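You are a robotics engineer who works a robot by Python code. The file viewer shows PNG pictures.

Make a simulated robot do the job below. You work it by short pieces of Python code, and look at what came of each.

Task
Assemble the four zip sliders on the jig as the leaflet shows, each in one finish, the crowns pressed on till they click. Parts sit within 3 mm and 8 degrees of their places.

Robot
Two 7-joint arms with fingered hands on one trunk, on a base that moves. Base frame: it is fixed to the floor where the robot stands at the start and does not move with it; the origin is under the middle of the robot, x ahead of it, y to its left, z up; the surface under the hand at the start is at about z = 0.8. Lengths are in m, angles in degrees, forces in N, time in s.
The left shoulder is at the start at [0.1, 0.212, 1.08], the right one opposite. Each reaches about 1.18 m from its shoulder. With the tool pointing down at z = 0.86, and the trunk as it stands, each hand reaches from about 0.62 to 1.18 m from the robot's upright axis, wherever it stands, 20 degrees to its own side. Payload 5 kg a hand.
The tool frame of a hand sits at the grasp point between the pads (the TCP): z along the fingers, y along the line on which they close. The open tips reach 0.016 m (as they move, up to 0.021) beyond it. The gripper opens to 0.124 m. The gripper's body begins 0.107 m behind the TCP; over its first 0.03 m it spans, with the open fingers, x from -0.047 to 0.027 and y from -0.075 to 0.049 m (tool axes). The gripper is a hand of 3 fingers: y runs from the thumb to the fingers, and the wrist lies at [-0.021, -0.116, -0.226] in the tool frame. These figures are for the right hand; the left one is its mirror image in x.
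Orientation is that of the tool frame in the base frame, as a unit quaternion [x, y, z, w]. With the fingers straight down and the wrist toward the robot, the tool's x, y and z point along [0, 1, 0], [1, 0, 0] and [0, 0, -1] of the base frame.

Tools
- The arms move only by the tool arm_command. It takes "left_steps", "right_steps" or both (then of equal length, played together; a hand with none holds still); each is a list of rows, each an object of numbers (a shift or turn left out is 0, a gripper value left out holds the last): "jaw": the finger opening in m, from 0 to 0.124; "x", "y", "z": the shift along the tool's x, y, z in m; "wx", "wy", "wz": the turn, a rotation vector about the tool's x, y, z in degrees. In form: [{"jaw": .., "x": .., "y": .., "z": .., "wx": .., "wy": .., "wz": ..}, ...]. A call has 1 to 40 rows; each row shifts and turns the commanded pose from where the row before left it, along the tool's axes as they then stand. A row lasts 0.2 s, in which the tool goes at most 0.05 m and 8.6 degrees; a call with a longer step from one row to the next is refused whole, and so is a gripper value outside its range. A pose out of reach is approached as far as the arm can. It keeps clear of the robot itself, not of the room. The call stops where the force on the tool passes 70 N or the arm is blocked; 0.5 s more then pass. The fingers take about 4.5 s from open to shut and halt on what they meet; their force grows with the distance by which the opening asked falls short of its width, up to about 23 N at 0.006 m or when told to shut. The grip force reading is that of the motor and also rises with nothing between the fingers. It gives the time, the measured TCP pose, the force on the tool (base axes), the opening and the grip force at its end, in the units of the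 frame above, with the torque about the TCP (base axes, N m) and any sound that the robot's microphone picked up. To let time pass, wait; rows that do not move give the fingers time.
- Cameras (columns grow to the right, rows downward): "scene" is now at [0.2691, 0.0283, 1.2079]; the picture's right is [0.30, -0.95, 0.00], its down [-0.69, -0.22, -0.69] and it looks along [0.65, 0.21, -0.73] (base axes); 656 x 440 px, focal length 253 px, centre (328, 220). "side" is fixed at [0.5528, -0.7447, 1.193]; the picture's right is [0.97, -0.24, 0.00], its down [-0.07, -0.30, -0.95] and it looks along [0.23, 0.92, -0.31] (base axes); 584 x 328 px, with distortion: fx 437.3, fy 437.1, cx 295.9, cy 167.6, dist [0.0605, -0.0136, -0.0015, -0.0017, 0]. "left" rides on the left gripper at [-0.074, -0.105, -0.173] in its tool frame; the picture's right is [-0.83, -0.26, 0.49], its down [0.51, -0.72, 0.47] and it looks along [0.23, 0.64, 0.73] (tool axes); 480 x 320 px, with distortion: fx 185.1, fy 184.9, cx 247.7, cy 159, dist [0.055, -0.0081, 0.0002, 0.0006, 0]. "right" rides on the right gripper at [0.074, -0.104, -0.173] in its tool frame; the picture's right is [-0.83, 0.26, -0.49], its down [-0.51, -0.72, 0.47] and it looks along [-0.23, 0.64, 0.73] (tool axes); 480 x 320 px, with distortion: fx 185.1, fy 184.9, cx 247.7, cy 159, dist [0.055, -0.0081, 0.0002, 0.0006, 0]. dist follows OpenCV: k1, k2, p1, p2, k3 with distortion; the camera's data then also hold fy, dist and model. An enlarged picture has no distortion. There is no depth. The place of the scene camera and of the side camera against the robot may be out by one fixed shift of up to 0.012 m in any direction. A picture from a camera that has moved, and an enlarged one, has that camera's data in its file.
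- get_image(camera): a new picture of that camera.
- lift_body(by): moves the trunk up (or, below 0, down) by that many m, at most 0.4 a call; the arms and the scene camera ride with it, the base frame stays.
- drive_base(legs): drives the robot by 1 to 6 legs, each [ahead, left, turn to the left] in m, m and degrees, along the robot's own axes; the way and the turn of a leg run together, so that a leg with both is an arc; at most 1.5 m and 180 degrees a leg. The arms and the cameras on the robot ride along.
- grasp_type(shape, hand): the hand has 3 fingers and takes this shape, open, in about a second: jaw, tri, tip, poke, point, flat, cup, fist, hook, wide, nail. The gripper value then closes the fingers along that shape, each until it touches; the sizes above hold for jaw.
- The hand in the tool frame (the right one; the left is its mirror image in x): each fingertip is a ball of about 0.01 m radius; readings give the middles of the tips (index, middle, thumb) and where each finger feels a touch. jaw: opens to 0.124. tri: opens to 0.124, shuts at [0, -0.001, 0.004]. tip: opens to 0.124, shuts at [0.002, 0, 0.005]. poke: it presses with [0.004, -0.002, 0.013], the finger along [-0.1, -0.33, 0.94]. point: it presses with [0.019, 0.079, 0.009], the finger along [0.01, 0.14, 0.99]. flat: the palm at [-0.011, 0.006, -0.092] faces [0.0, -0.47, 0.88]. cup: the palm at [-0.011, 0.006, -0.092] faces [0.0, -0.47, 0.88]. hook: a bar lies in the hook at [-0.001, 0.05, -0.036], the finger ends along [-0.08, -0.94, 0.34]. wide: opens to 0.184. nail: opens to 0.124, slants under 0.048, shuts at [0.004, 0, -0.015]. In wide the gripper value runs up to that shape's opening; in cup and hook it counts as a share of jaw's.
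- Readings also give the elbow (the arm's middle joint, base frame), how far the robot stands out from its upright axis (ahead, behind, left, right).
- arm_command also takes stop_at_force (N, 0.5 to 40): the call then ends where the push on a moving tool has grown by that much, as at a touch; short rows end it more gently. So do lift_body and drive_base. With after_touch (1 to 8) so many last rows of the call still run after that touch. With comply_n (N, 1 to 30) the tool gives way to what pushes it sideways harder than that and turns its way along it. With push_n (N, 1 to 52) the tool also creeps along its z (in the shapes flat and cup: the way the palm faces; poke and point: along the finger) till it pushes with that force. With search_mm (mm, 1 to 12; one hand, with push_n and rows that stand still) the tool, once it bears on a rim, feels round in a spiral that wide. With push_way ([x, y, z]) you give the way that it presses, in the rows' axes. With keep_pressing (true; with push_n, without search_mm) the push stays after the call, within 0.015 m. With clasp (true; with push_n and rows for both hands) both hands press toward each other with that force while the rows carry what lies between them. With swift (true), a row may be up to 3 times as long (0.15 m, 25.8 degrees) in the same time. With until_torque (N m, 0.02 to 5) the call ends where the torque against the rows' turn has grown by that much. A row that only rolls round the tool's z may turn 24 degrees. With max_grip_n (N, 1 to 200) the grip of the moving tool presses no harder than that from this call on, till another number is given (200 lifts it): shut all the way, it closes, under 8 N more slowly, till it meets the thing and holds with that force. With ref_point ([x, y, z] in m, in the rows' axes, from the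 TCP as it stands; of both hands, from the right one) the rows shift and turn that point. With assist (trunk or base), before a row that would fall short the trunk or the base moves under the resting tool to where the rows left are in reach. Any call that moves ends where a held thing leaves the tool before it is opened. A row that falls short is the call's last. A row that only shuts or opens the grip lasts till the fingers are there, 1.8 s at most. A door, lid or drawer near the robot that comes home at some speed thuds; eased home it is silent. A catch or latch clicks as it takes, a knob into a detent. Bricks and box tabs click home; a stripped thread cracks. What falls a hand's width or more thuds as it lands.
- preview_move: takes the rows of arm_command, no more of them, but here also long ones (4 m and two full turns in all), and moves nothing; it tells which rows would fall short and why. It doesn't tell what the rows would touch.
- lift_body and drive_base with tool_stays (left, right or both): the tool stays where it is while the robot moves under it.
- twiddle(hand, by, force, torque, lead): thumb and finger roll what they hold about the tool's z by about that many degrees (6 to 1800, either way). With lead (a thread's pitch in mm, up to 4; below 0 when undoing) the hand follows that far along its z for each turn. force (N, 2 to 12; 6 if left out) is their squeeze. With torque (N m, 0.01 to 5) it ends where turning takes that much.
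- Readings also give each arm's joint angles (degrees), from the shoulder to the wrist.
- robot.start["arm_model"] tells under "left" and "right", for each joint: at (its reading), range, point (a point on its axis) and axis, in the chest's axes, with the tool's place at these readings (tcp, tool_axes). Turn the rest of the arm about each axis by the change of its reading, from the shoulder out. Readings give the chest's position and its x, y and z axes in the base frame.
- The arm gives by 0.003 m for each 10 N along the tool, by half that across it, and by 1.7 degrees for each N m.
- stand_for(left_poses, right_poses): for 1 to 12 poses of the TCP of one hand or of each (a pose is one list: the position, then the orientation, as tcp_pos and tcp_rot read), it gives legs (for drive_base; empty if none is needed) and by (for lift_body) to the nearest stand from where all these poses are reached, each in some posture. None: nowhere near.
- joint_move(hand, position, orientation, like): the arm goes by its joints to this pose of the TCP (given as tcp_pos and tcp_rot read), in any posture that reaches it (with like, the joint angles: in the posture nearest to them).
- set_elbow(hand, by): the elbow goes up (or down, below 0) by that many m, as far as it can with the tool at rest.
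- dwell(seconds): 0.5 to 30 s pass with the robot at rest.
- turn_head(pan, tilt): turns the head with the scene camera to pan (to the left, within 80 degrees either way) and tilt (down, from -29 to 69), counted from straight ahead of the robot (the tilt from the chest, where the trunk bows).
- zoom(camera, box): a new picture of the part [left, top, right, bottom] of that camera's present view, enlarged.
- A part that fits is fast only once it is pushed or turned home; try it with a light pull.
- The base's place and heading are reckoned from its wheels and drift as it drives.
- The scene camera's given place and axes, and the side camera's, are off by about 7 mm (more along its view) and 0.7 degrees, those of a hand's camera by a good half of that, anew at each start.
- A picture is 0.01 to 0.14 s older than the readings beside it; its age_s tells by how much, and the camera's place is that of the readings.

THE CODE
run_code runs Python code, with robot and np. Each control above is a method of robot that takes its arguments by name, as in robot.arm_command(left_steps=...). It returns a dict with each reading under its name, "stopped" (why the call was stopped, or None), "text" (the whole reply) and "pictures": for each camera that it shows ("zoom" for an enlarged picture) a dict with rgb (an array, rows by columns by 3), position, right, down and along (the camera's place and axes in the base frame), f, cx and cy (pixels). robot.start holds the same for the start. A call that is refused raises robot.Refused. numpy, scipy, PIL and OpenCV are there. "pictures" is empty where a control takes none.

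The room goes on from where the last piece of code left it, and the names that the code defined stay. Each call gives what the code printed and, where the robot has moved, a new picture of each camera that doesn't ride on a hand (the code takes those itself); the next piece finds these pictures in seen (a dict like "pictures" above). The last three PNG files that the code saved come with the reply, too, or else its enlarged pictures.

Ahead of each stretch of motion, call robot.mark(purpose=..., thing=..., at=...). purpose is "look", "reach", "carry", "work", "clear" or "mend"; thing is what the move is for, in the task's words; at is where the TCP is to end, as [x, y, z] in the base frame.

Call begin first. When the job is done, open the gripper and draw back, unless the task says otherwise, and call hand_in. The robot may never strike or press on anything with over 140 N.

Request:
begin()

```text
The code runs in /workdir/runs/start0.
t: 0.0
left_tcp_pos: [0.5823, 0.4021, 1.1354]
left_tcp_rot: [0.707, 0.707, 0.0, 0.0]
left_ft_force: [0.1, 0.5, 0.5]
left_torque: [-0.04, -0.03, 0.0]
left_finger_gap: 0.1235
left_grip_force: 0.1
left_shape: jaw
left_fingertips: [[-0.0095, 0.0716, 0.0034], [0.0159, 0.071, 0.0052], [-0.0002, -0.0713, 0.0022]]
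left_joint angles: [99.3, 66.0, -12.8, 122.2, 78.7, -113.6, 37.9]
left_elbow: [0.2939, 0.6455, 1.0193]
right_tcp_pos: [0.7518, -0.154, 1.1116]
right_tcp_rot: [0.708, 0.707, 0.001, 0.0]
right_ft_force: [0.4, 0.0, -0.6]
right_torque: [-0.01, 0.0, 0.0]
right_finger_gap: 0.1236
right_grip_force: 0.0
right_shape: jaw
right_fingertips: [[0.0092, 0.0711, 0.0041], [-0.0156, 0.0716, 0.0053], [0.0005, -0.0718, 0.0016]]
right_joint angles: [115.2, 34.4, -39.8, 108.5, 56.0, -115.2, 48.7]
right_elbow: [0.5033, -0.4618, 1.0281]
trunk travel left (down, up): [-0.269, 0.295]
robot x, y, heading: [0.0013, 0.0009, 0.3]
stands out: [0.848, 0.298, 0.741, 0.557]
chest position: [0.085, -0.0016, 1.0915]
chest axes: [[0.8043, 0.0, -0.5943], [0.0, 1.0, 0.0], [0.5943, 0.0, 0.8043]]
head pan, tilt: [17.5, 46.6]
at 0 s; pictures: scene, side
```

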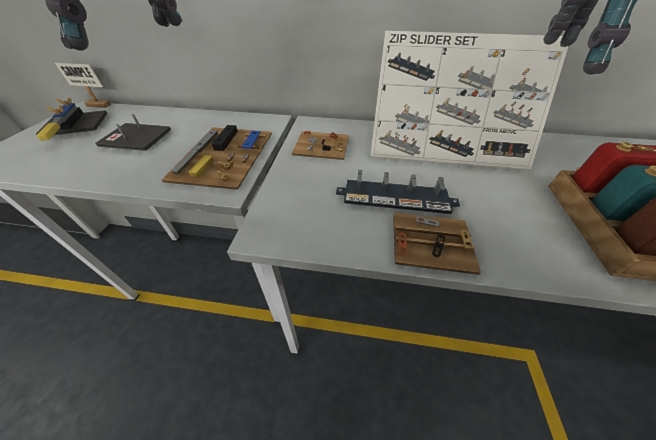

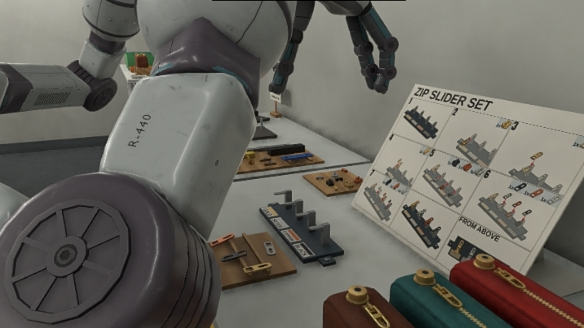

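```python
from PIL import Image
def Z(cam, box, name=None):
    r = robot.zoom(camera=cam, box=box)
    p = r['pictures']['zoom']
    if name: Image.fromarray(p['rgb']).save(name)
    return p
p=Z('scene',[370,25,570,170],'a.png'); print({k:v for k,v in p.items() if k!='rgb'}, p['rgb'].shape)
p=Z('scene',[330,160,490,280],'b.png')
p=Z('scene',[285,120,360,170],'c.png')
print(robot.start.keys()); print(robot.start['arm_model'])
```

```text
{'position': array([0.2691, 0.0283, 1.2079]), 'right': array([ 0.3012, -0.9536,  0.    ]), 'down': array([-0.6932, -0.2189, -0.6867]), 'along': array([ 0.6548,  0.2068, -0.727 ]), 'f': 767.0, 'cx': -102.9, 'cy': 591.7, 'age_s': 0.035} (440, 656, 3)
dict_keys(['stopped', 'text', 't', 'left_tcp_pos', 'left_tcp_rot', 'left_ft_force', 'left_torque', 'left_finger_gap', 'left_grip_force', 'left_shape', 'left_fingertips', 'left_joint angles', 'left_elbow', 'right_tcp_pos', 'right_tcp_rot', 'right_ft_force', 'right_torque', 'right_finger_gap', 'right_grip_force', 'right_shape', 'right_fingertips', 'right_joint angles', 'right_elbow', 'trunk travel left (down, up)', 'robot x, y, heading', 'stands out', 'chest position', 'chest axes', 'head pan, tilt', 'pictures', 'arm_model'])
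{'left': {'at': [99.29, 66.05, -12.81, 122.16, 78.67, -113.58, 37.89], 'range': [[-66.0, 170.0], [-23.0, 147.0], [-147.0, 147.0], [2.0, 144.0], [-164.0, 164.0], [-115.0, 115.0], [-172.0, 172.0]], 'point': [[0.02, 0.1279, 0.0], [0.02, 0.2117, 0.0], [0.0775, 0.3429, 0.0094], [0.2132, 0.6457, 0.0671], [0.2011, 0.5923, 0.2022], [0.1479, 0.4233, 0.4447], [0.2006, 0.4233, 0.429]], 'axis': [[0.0, -1.0, 0.0], [-0.1614, 0.0, 0.9869], [-0.4007, -0.9139, -0.0655], [0.9152, -0.3959, -0.0749], [0.1773, 0.5626, -0.8075], [-0.175, -0.7894, -0.5884], [-0.9585, 0.0, 0.285]], 'slides': [False, False, False, False, False, False, False], 'tcp': [0.375, 0.402, 0.3321], 'tool_axes': [[-0.0001, 1.0, -0.0004], [0.8045, 0.0003, 0.594], [0.594, -0.0002, -0.8045]]}, 'right': {'at': [115.18, 34.41, -39.78, 108.52, 55.95, -115.17, 48.74], 'range': [[-66.0, 170.0], [-23.0, 147.0], [-147.0, 147.0], [2.0, 144.0], [-164.0, 164.0], [-115.0, 115.0], [-172.0, 172.0]], 'point': [[0.02, -0.128, 0.0], [0.02, -0.2117, 0.0], [0.1272, -0.2928, 0.0504], [0.3772, -0.4631, 0.1985], [0.3691, -0.3802, 0.3181], [0.298, -0.176, 0.5265], [0.3507, -0.176, 0.5108]], 'axis': [[0.0, -1.0, 0.0], [0.4255, 0.0, -0.9049], [0.7466, -0.5651, 0.3511], [-0.6652, -0.6341, 0.3942], [-0.237, 0.68, 0.6939], [0.2142, -0.6601, 0.72], [0.9584, -0.0002, -0.2853]], 'slides': [False, False, False, False, False, False, False], 'tcp': [0.525, -0.1547, 0.4138], 'tool_axes': [[0.0004, 1.0, 0.0006], [0.8046, -0.0007, 0.5938], [0.5938, 0.0002, -0.8046]]}}
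at 0 s; pictures: a.png, b.png, c.png
```

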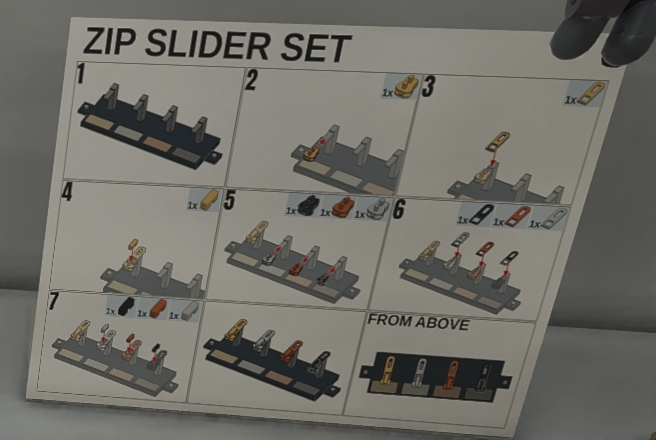

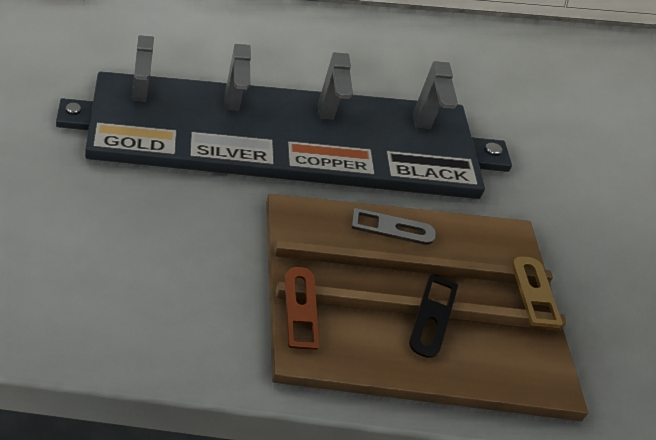

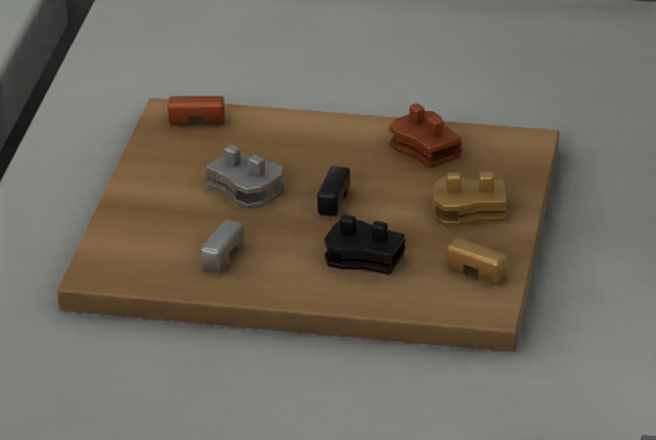

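```python
p=Z('scene',[440,45,505,92],'a.png')
p=Z('scene',[495,48,560,95],'b.png')
p=Z('scene',[378,82,440,126],'c.png')
```

```text
at 0 s; pictures: a.png, b.png, c.png
```

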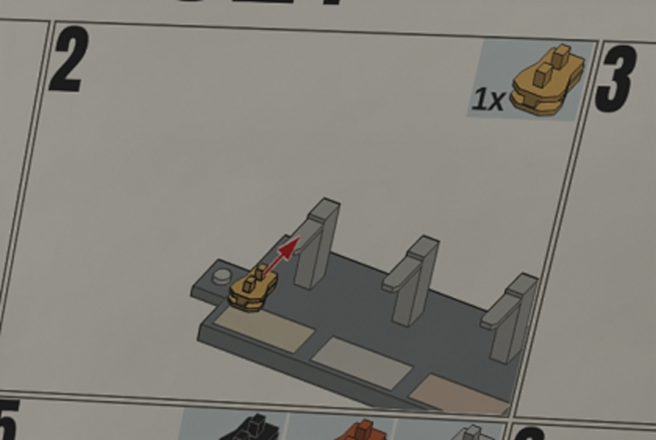

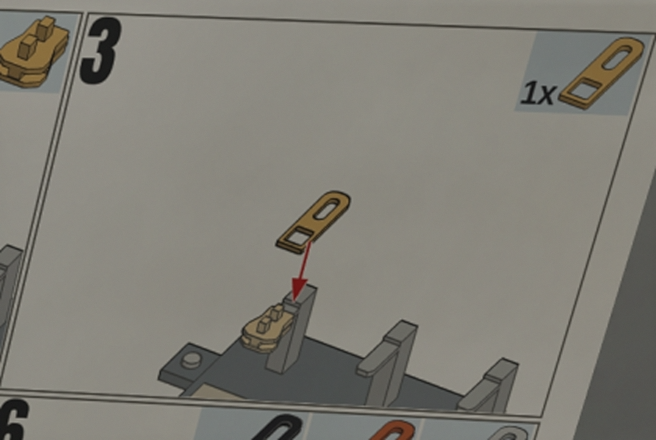

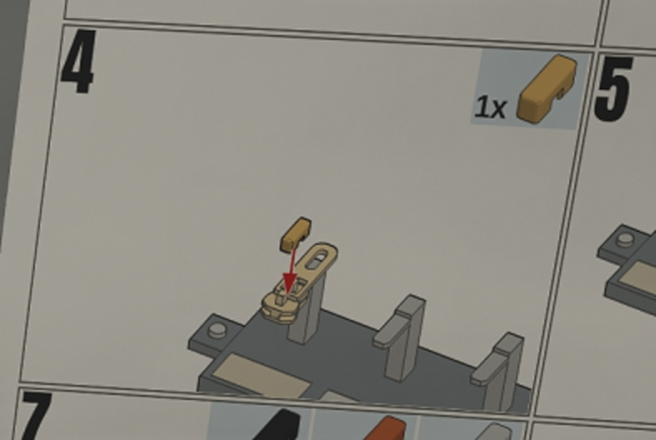

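```python
p=Z('scene',[432,85,497,130],'a.png')
p=Z('scene',[487,88,552,133],'b.png')
p=Z('scene',[372,118,432,160],'c.png')
```

```text
at 0 s; pictures: a.png, b.png, c.png
```

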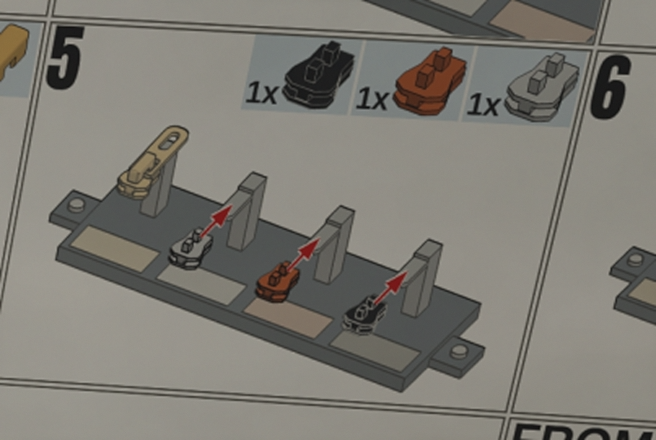

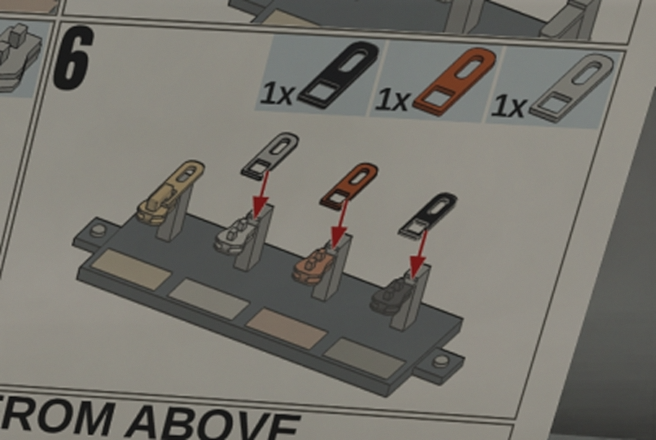

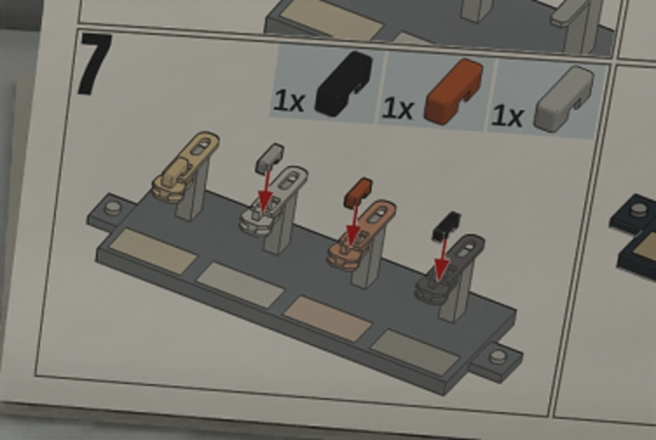

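```python
p=Z('scene',[424,122,484,164],'a.png')
p=Z('scene',[477,125,539,168],'b.png')
p=Z('side',[250,185,350,270],'c.png')
```

```text
at 0 s; pictures: a.png, b.png, c.png
```

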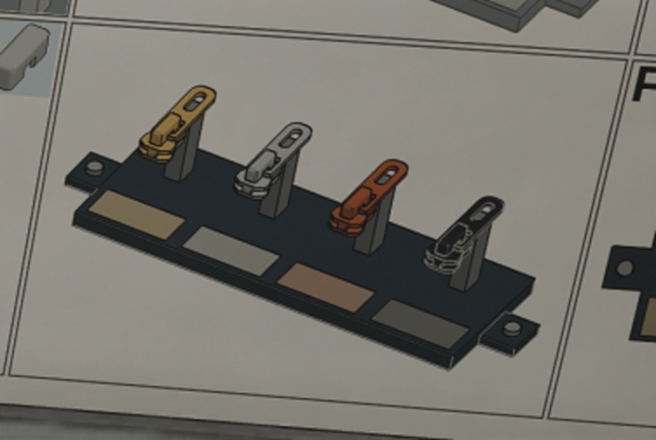

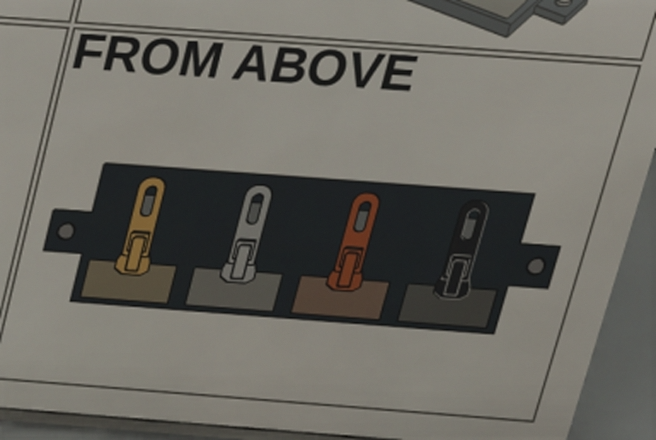

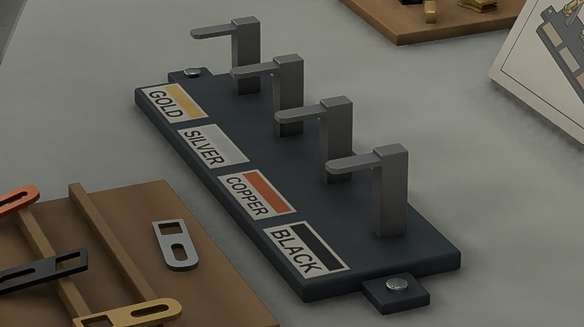

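```python
r=robot.get_image(camera='left'); Image.fromarray(r['pictures']['left']['rgb']).save('a.png'); print({k:v for k,v in r['pictures']['left'].items() if k!='rgb'})
r=robot.get_image(camera='right'); Image.fromarray(r['pictures']['right']['rgb']).save('b.png'); print({k:v for k,v in r['pictures']['right'].items() if k!='rgb'})
p=Z('side',[205,225,305,295],'c.png')
```

```text
{'position': array([0.4797, 0.3269, 1.3096]), 'right': array([-0.261 , -0.8299, -0.493 ]), 'down': array([-0.7219,  0.507 , -0.4711]), 'along': array([ 0.6409,  0.233 , -0.7314]), 'f': 185.1, 'cx': 247.7, 'cy': 159.0, 'fy': 184.9, 'dist': array([ 0.055 , -0.0081,  0.0002,  0.0006,  0.    ]), 'model': 'radial', 'age_s': 0.031}
{'position': array([ 0.6472, -0.0804,  1.2861]), 'right': array([ 0.2617, -0.8304,  0.4919]), 'down': array([-0.7223, -0.5065, -0.4709]), 'along': array([ 0.64  , -0.232 , -0.7324]), 'f': 185.1, 'cx': 247.7, 'cy': 159.0, 'fy': 184.9, 'dist': array([ 0.055 , -0.0081,  0.0002,  0.0006,  0.    ]), 'model': 'radial', 'age_s': 0.039}
at 0 s; pictures: a.png, b.png, c.png
```

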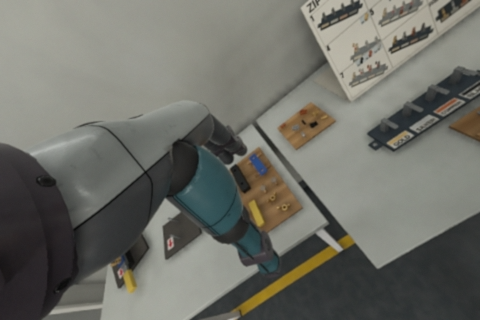

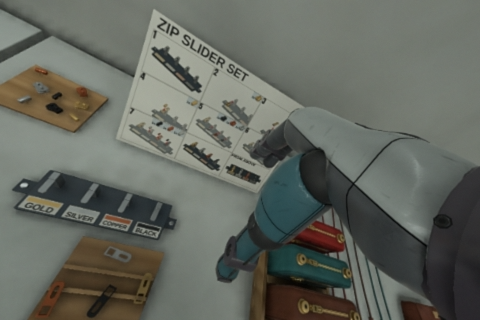

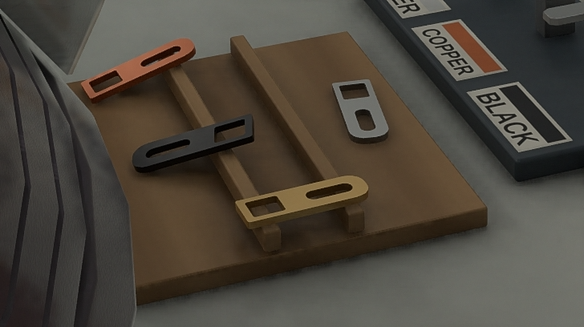

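```python
p=Z('side',[290,205,345,250],'a.png')
p=Z('side',[300,162,370,200],'b.png')
p=Z('scene',[20,55,280,200],'c.png')
```

```text
at 0 s; pictures: a.png, b.png, c.png
```

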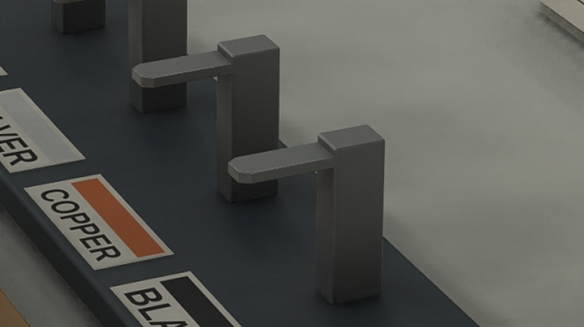

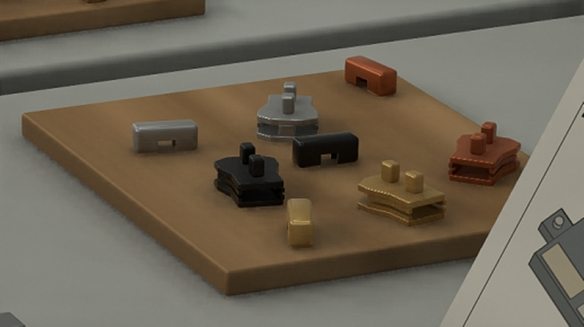

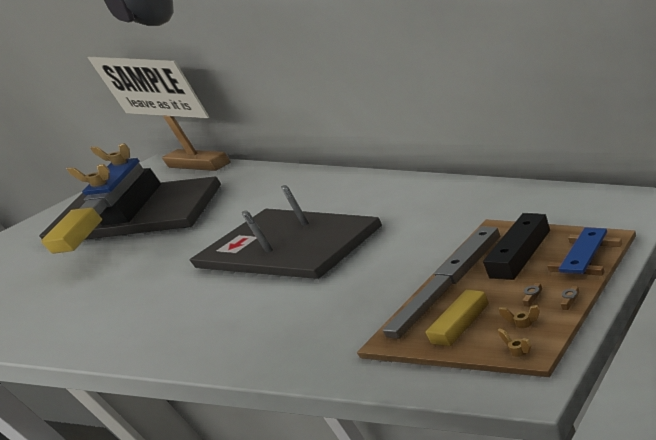

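```python
import cv2, pickle
from scipy.spatial.transform import Rotation as Rot
from scipy.optimize import least_squares
np.set_printoptions(precision=4, suppress=True)
P={}
def ZZ(key,cam,box):
    r = robot.zoom(camera=cam, box=[int(round(b)) for b in box]); p=dict(r['pictures']['zoom']); p['cam']=cam
    p['rd']={k:v for k,v in r.items() if k not in('pictures','text')}
    P[key]=p; return p
def ray(p,uv):
    d=p['along']+p['right']*(uv[0]-p['cx'])/p['f']+p['down']*(uv[1]-p['cy'])/p.get('fy',p['f'])
    return np.array(p['position']),d/np.linalg.norm(d)
def proj(p,X):
    X=np.asarray(X,float)-p['position']; z=X@p['along']
    return np.stack([p['cx']+p['f']*(X@p['right'])/z,p['cy']+p.get('fy',p['f'])*(X@p['down'])/z],-1)
def onz(p,uv,z):
    o,d=ray(p,uv); return o+d*(z-o[2])/d[2]
def tri(obs):
    A=np.zeros((3,3));b=np.zeros(3)
    for p,uv in obs:
        o,d=ray(p,uv);M=np.eye(3)-np.outer(d,d);A+=M;b+=M@o
    X=np.linalg.solve(A,b)
    return X,[round(float(np.linalg.norm(np.cross(X-ray(p,uv)[0],ray(p,uv)[1])))*1000,2) for p,uv in obs]
def show(p,name,crop=None,s=2,gain=1.0,gamma=0.75,grid=True,pts=None,lines=None,step=None):
    im=p['rgb'].astype(np.float32)/255
    im=np.clip(im*gain,0,1)**gamma
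    h,w=im.shape[:2]
    if crop is None: crop=[0,0,w,h]
    x0,y0,x1,y1=[int(c) for c in crop]
    x0=max(x0,0);y0=max(y0,0);x1=min(x1,w);y1=min(y1,h)
    im=cv2.resize(im[y0:y1,x0:x1],None,fx=s,fy=s,interpolation=cv2.INTER_CUBIC)
    im=np.ascontiguousarray((np.clip(im,0,1)*255).astype(np.uint8))
    T=lambda q:(int(round(((q[0]-x0+.5)*s-.5)*16)),int(round(((q[1]-y0+.5)*s-.5)*16)))
    if grid:
        st=step or (50 if s<=2 else 20 if s<=5 else 10)
        for x in range((x0//st+1)*st,x1,st):
            X=int((x-x0+.5)*s); cv2.line(im,(X,0),(X,8),(255,255,0),1); cv2.putText(im,str(x),(X-12,20),0,0.4,(255,255,0),1)
            for y in range((y0//st+1)*st,y1,st):
                cv2.circle(im,(X,int((y-y0+.5)*s)),1,(0,255,255),-1)
        for y in range((y0//st+1)*st,y1,st):
            Y=int((y-y0+.5)*s); cv2.line(im,(0,Y),(8,Y),(255,255,0),1); cv2.putText(im,str(y),(10,Y+4),0,0.4,(255,255,0),1)
    if lines is not None:
        for L in lines:
            for a,b in zip(L[:-1],L[1:]): cv2.line(im,T(a),T(b),(0,255,0),1,cv2.LINE_AA,4)
    if pts is not None:
        for q in pts: cv2.circle(im,T(q),40,(255,0,255),1,cv2.LINE_AA,4)
    if name: Image.fromarray(im).save(name)
    return im
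ZZ('s_jig','scene',[332,150,464,238]); ZZ('d_jig','side',[235,190,375,269]); ZZ('r_jig','right',[12,150,180,262]); ZZ('l_jig','left',[360,65,480,155])
for k in P: print(k,{a:b for a,b in P[k].items() if a not in('rgb','rd')}, P[k]['rgb'].shape)
print(P['s_jig']['rd'].keys())
show(P['s_jig'],'a.png');show(P['d_jig'],'b.png');show(P['r_jig'],'c.png',s=3)
```

```text
s_jig {'position': array([0.2691, 0.0283, 1.2079]), 'right': array([ 0.3012, -0.9536,  0.    ]), 'down': array([-0.6932, -0.2189, -0.6867]), 'along': array([ 0.6548,  0.2068, -0.727 ]), 'f': 1256.1, 'cx': -19.9, 'cy': 349.2, 'age_s': 0.035, 'cam': 'scene'} (440, 656, 3)
d_jig {'position': array([ 0.5528, -0.7447,  1.193 ]), 'right': array([ 0.9706, -0.2405,  0.    ]), 'down': array([-0.0749, -0.3021, -0.9503]), 'along': array([ 0.2286,  0.9224, -0.3112]), 'f': 1814.7, 'cx': 254.0, 'cy': -93.1, 'age_s': 0.015, 'cam': 'side'} (327, 584, 3)
r_jig {'position': array([ 0.6472, -0.0804,  1.2861]), 'right': array([ 0.2617, -0.8304,  0.4919]), 'down': array([-0.7223, -0.5065, -0.4709]), 'along': array([ 0.64  , -0.232 , -0.7324]), 'f': 539.3, 'cx': 660.3, 'cy': 26.0, 'age_s': 0.039, 'cam': 'right'} (320, 480, 3)
l_jig {'position': array([0.4797, 0.3269, 1.3096]), 'right': array([-0.261 , -0.8299, -0.493 ]), 'down': array([-0.7219,  0.507 , -0.4711]), 'along': array([ 0.6409,  0.233 , -0.7314]), 'f': 676.7, 'cx': -358.7, 'cy': 334.0, 'age_s': 0.031, 'cam': 'left'} (320, 480, 3)
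dict_keys(['stopped', '4.97 times; it has an f, cx and cy of its own'])
at 0 s; pictures: a.png, b.png, c.png
```

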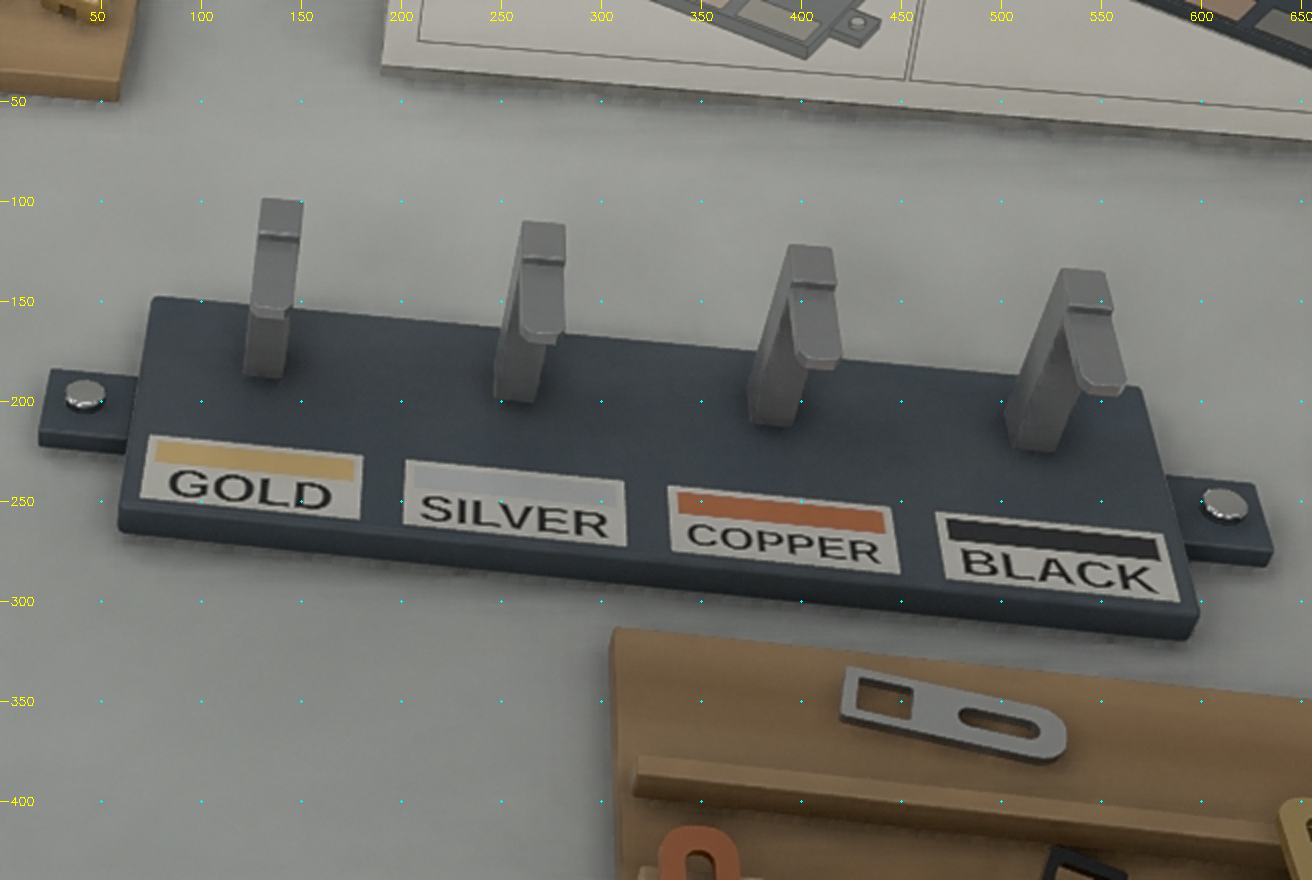

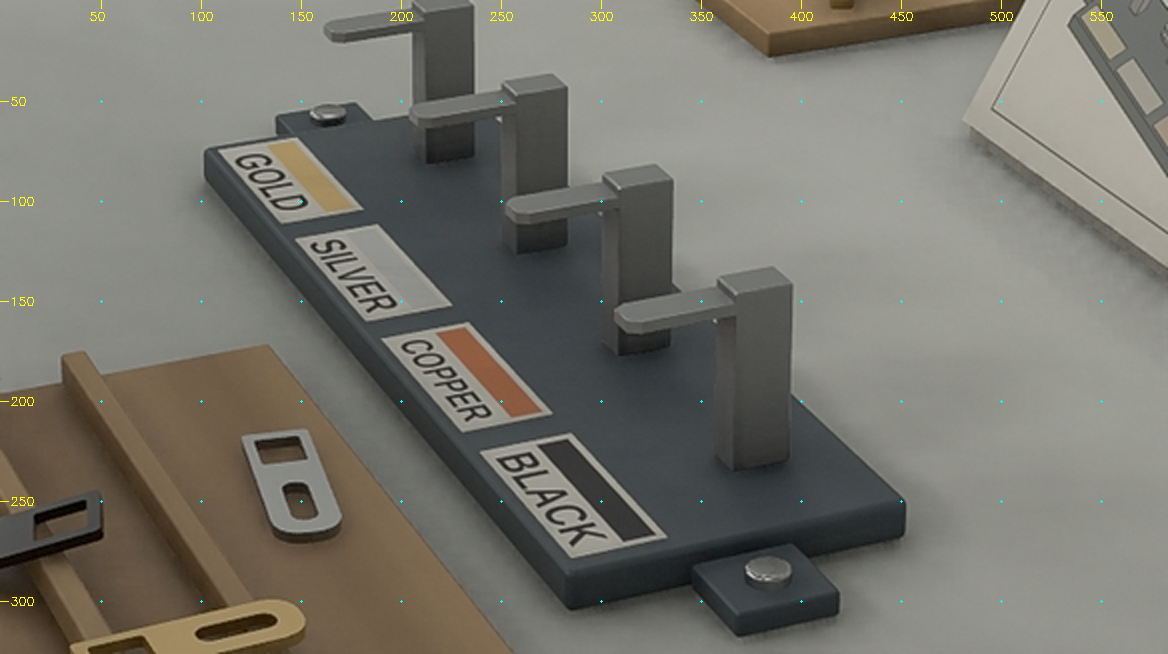

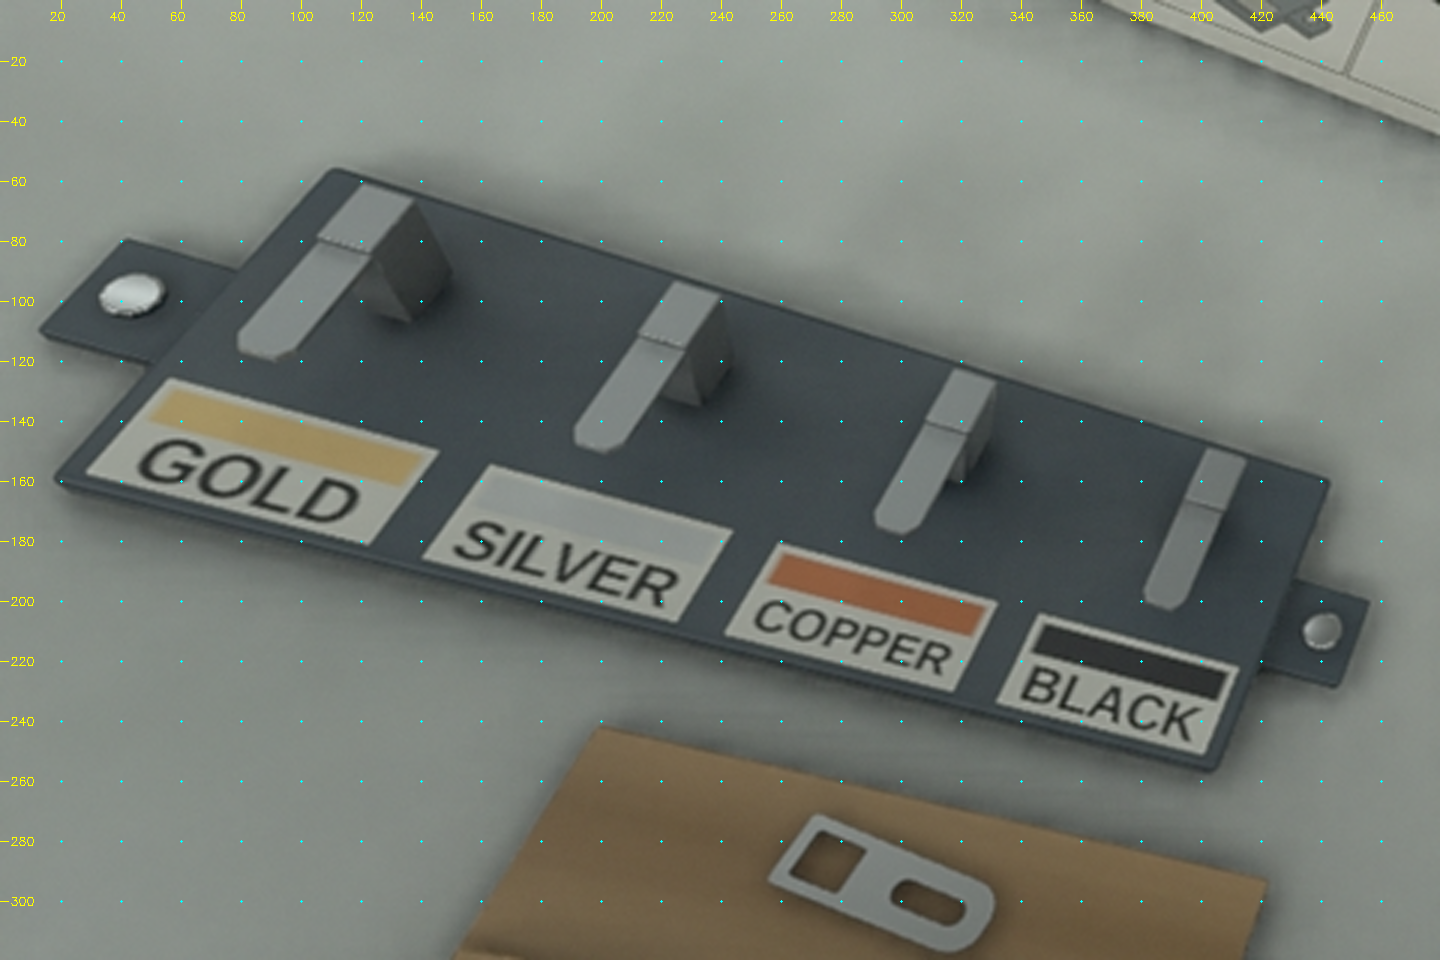

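```python
def show(p,name,crop=None,s=2,gain=1.0,gamma=0.75,grid=True,pts=None,lines=None,step=None):
    im=p['rgb'].astype(np.float32)/255
    im=np.clip(im*gain,0,1)**gamma
    h,w=im.shape[:2]
    if crop is None: crop=[0,0,w,h]
    x0,y0,x1,y1=[int(c) for c in crop]
    x0=max(x0,0);y0=max(y0,0);x1=min(x1,w);y1=min(y1,h)
    im=cv2.resize(im[y0:y1,x0:x1],None,fx=s,fy=s,interpolation=cv2.INTER_CUBIC)
    im=np.ascontiguousarray((np.clip(im,0,1)*255).astype(np.uint8))
    T=lambda q:(int(round(np.clip((q[0]-x0)*s-.5,-1e5,1e5)*16)),int(round(np.clip((q[1]-y0)*s-.5,-1e5,1e5)*16)))
    if grid:
        st=step or (50 if s<=2 else 20 if s<=5 else 10)
        for x in range((x0//st+1)*st,x1,st):
            X=int((x-x0)*s); cv2.line(im,(X,0),(X,8),(255,255,0),1); cv2.putText(im,str(x),(X-12,20),0,0.4,(255,255,0),1)
        for y in range((y0//st+1)*st,y1,st):
            Y=int((y-y0)*s); cv2.line(im,(0,Y),(8,Y),(255,255,0),1); cv2.putText(im,str(y),(10,Y+4),0,0.4,(255,255,0),1)
    if lines is not None:
        for L in lines:
            for a,b in zip(L[:-1],L[1:]): cv2.line(im,T(a),T(b),(0,255,0),1,cv2.LINE_AA,4)
    if pts is not None:
        for q in pts: cv2.circle(im,T(q),40,(255,0,255),1,cv2.LINE_AA,4)
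    if name: Image.fromarray(im).save(name)
    return im
lab={'s_jig':np.array([(149,436),(363,456),(360,520),(140,497),(405,460),(624,481),(627,547),(403,524),(668,486),(891,507),(900,574),(671,551),(936,512),(1163,534),(1179,601),(946,578)])/2,
'r_jig':np.array([(170,378),(439,452),(369,545),(86,472),(490,465),(733,531),(678,622),(423,557),(779,544),(997,603),(954,692),(725,634),(1039,614),(1239,668),(1204,755),(996,703)])/3,
'd_jig':np.array([(297,138),(363,209),(284,223),(218,150),(377,224),(451,305),(368,321),(295,238),(468,322),(551,413),(465,431),(382,338),(570,433),(666,537),(574,557),(480,451)])/2}
for i in range(16): print(i,*tri([(P[k],lab[k][i]) for k in lab]))
ZZ('s_tr','scene',[266,108,375,181]);ZZ('d_tr','side',[286,155,383,210]);ZZ('r_tr','right',[10,58,100,128]);ZZ('l_tr','left',[267,99,347,152])
show(P['s_tr'],'a.png',[140,120,520,320],s=4);show(P['r_tr'],'b.png',s=3);show(P['l_tr'],'c.png',s=3)
```

```text
0 [0.7159 0.1243 0.8163] [1.94, 4.67, 5.28]
1 [0.7231 0.075  0.8171] [2.6, 4.85, 5.13]
2 [0.7021 0.0717 0.8165] [2.77, 4.97, 4.78]
3 [0.6946 0.1211 0.8162] [2.04, 4.98, 5.46]
4 [0.7247 0.0654 0.817 ] [2.7, 4.93, 5.14]
5 [0.732  0.0163 0.8174] [3.51, 5.39, 5.12]
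6 [0.711  0.0129 0.8168] [3.57, 5.48, 4.74]
7 [0.7035 0.0621 0.8167] [2.87, 5.3, 5.16]
8 [0.7335 0.0065 0.8173] [3.63, 5.37, 4.85]
9 [ 0.7408 -0.0422  0.8176] [4.59, 6.03, 4.87]
10 [ 0.72   -0.0456  0.8169] [4.48, 5.91, 4.32]
11 [0.7124 0.0034 0.8169] [3.69, 5.58, 4.82]
12 [ 0.7424 -0.052   0.8174] [4.77, 6.15, 4.74]
13 [ 0.7499 -0.1008  0.8174] [5.44, 6.57, 4.59]
14 [ 0.729 -0.104  0.817] [5.4, 6.5, 4.17]
15 [ 0.7213 -0.0552  0.8171] [4.74, 6.16, 4.56]
at 0 s; pictures: a.png, b.png, c.png
```

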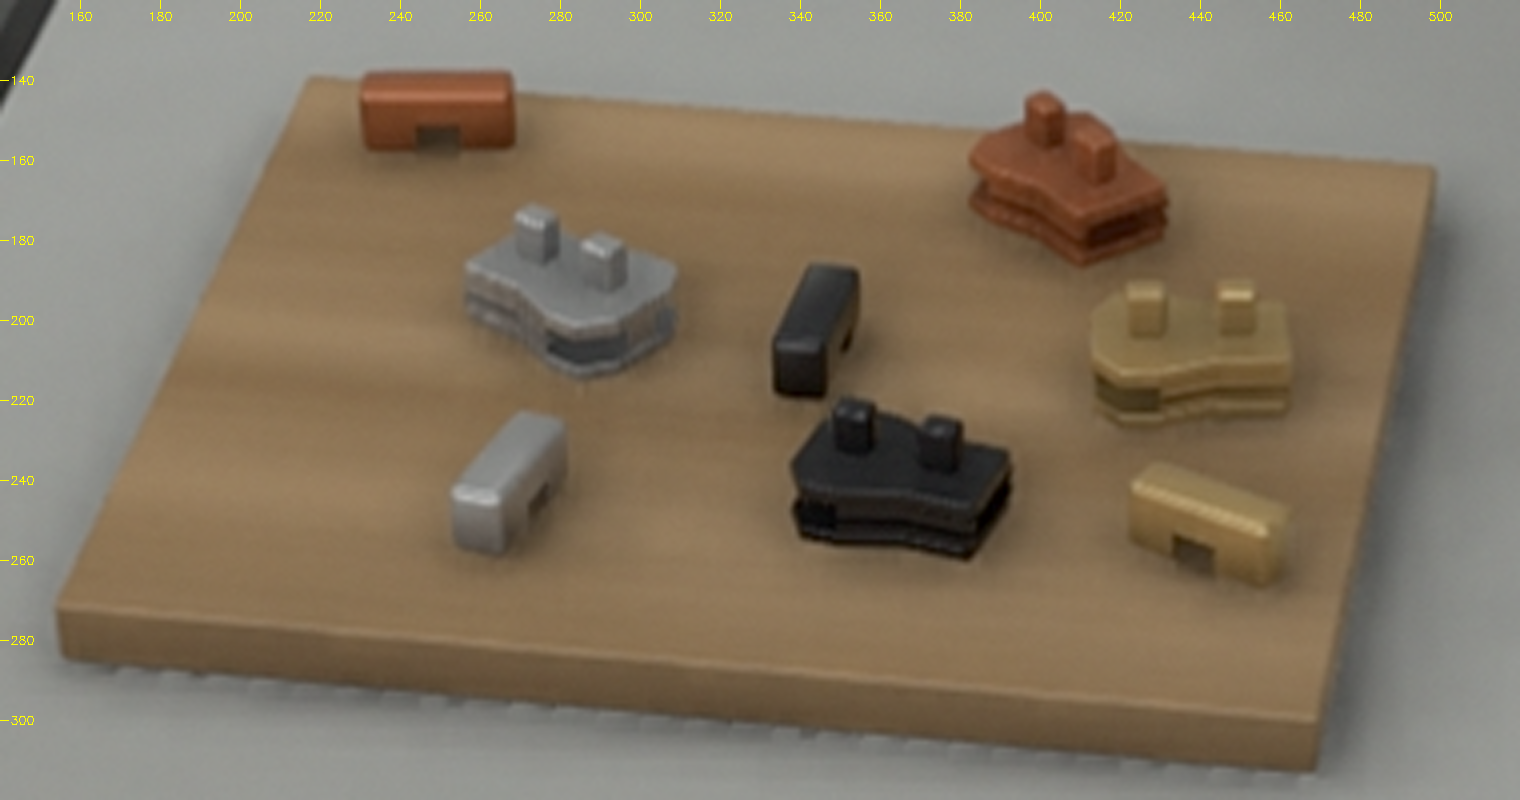

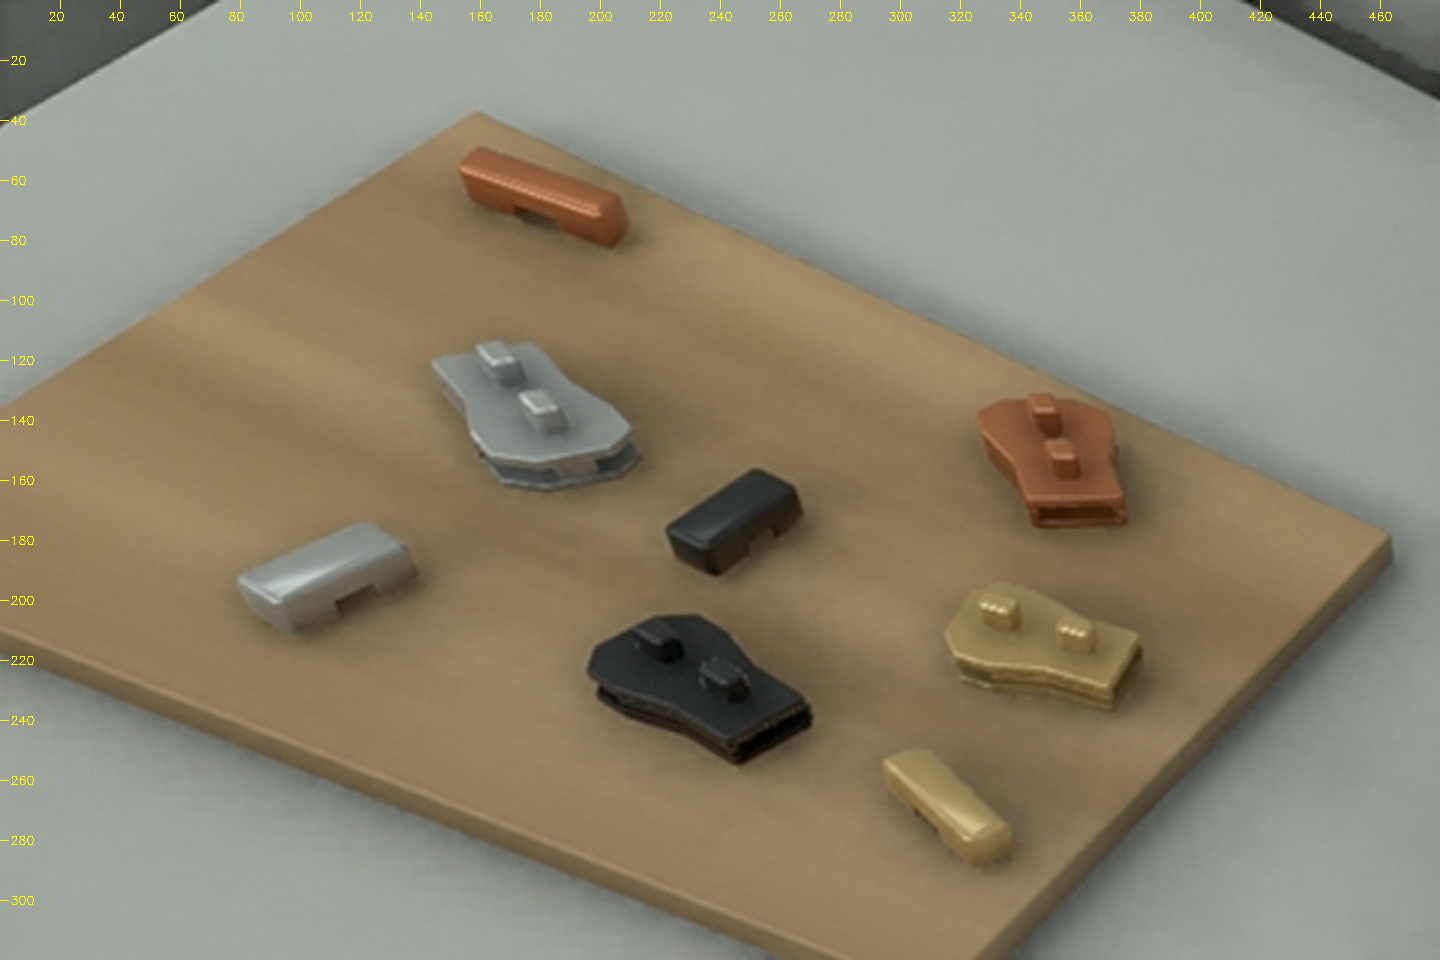

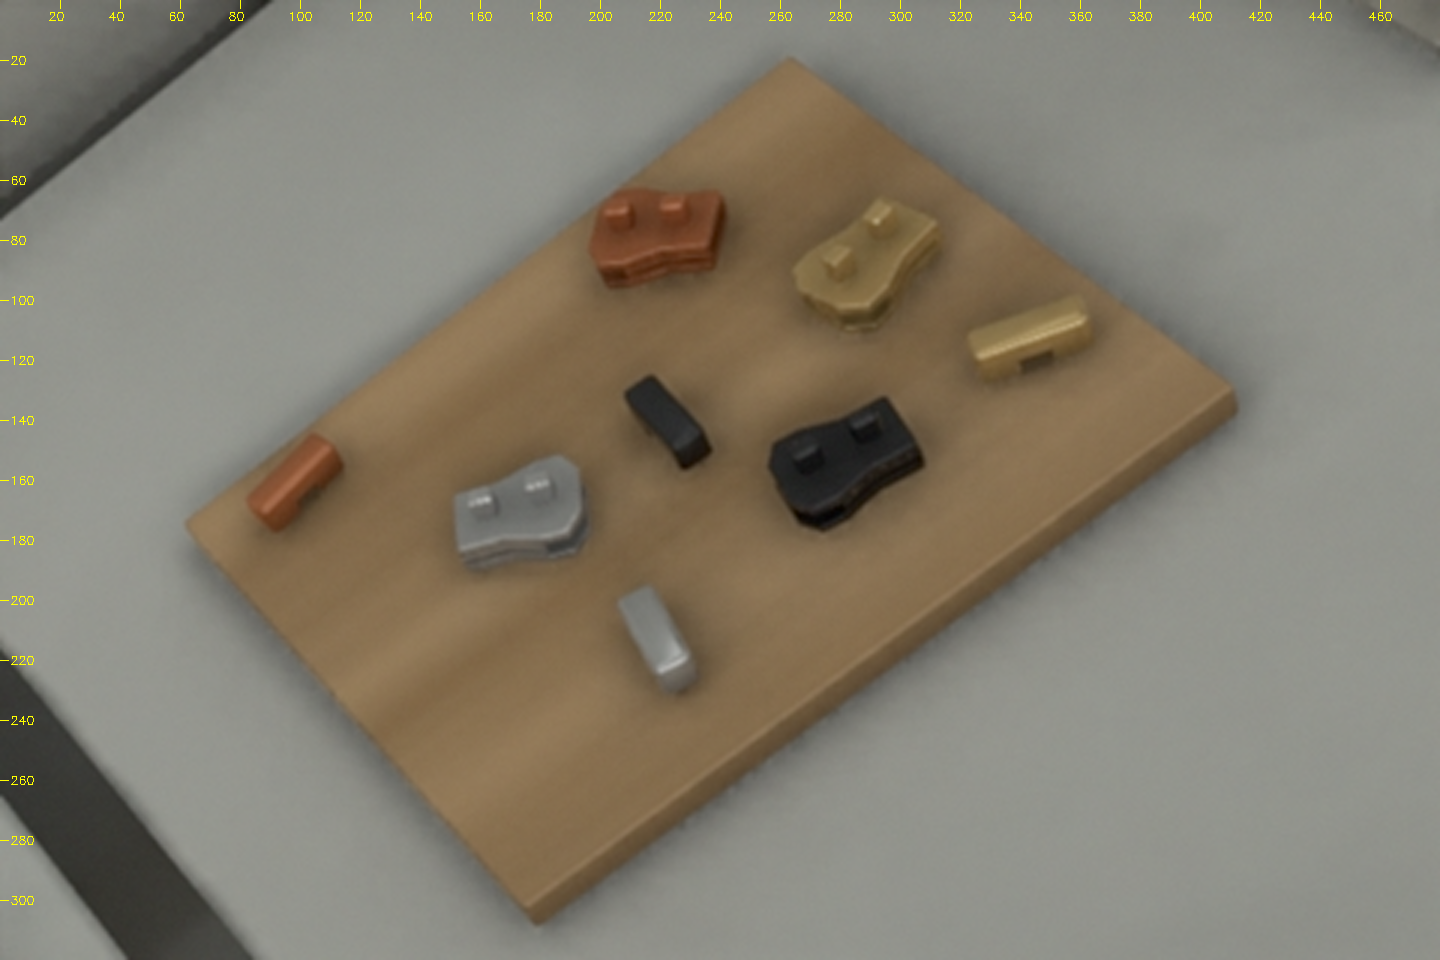

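```python
ZZ('s_tab','scene',[382,205,491,278]);ZZ('d_tab','side',[205,228,302,294]);ZZ('r_tab','right',[28,228,166,320])
show(P['l_jig'],'a.png',s=3);show(P['d_tr'],'b.png',[90,60,490,270],s=4);show(P['s_tab'],'c.png',s=2)
```

```text
at 0 s; pictures: a.png, b.png, c.png
```

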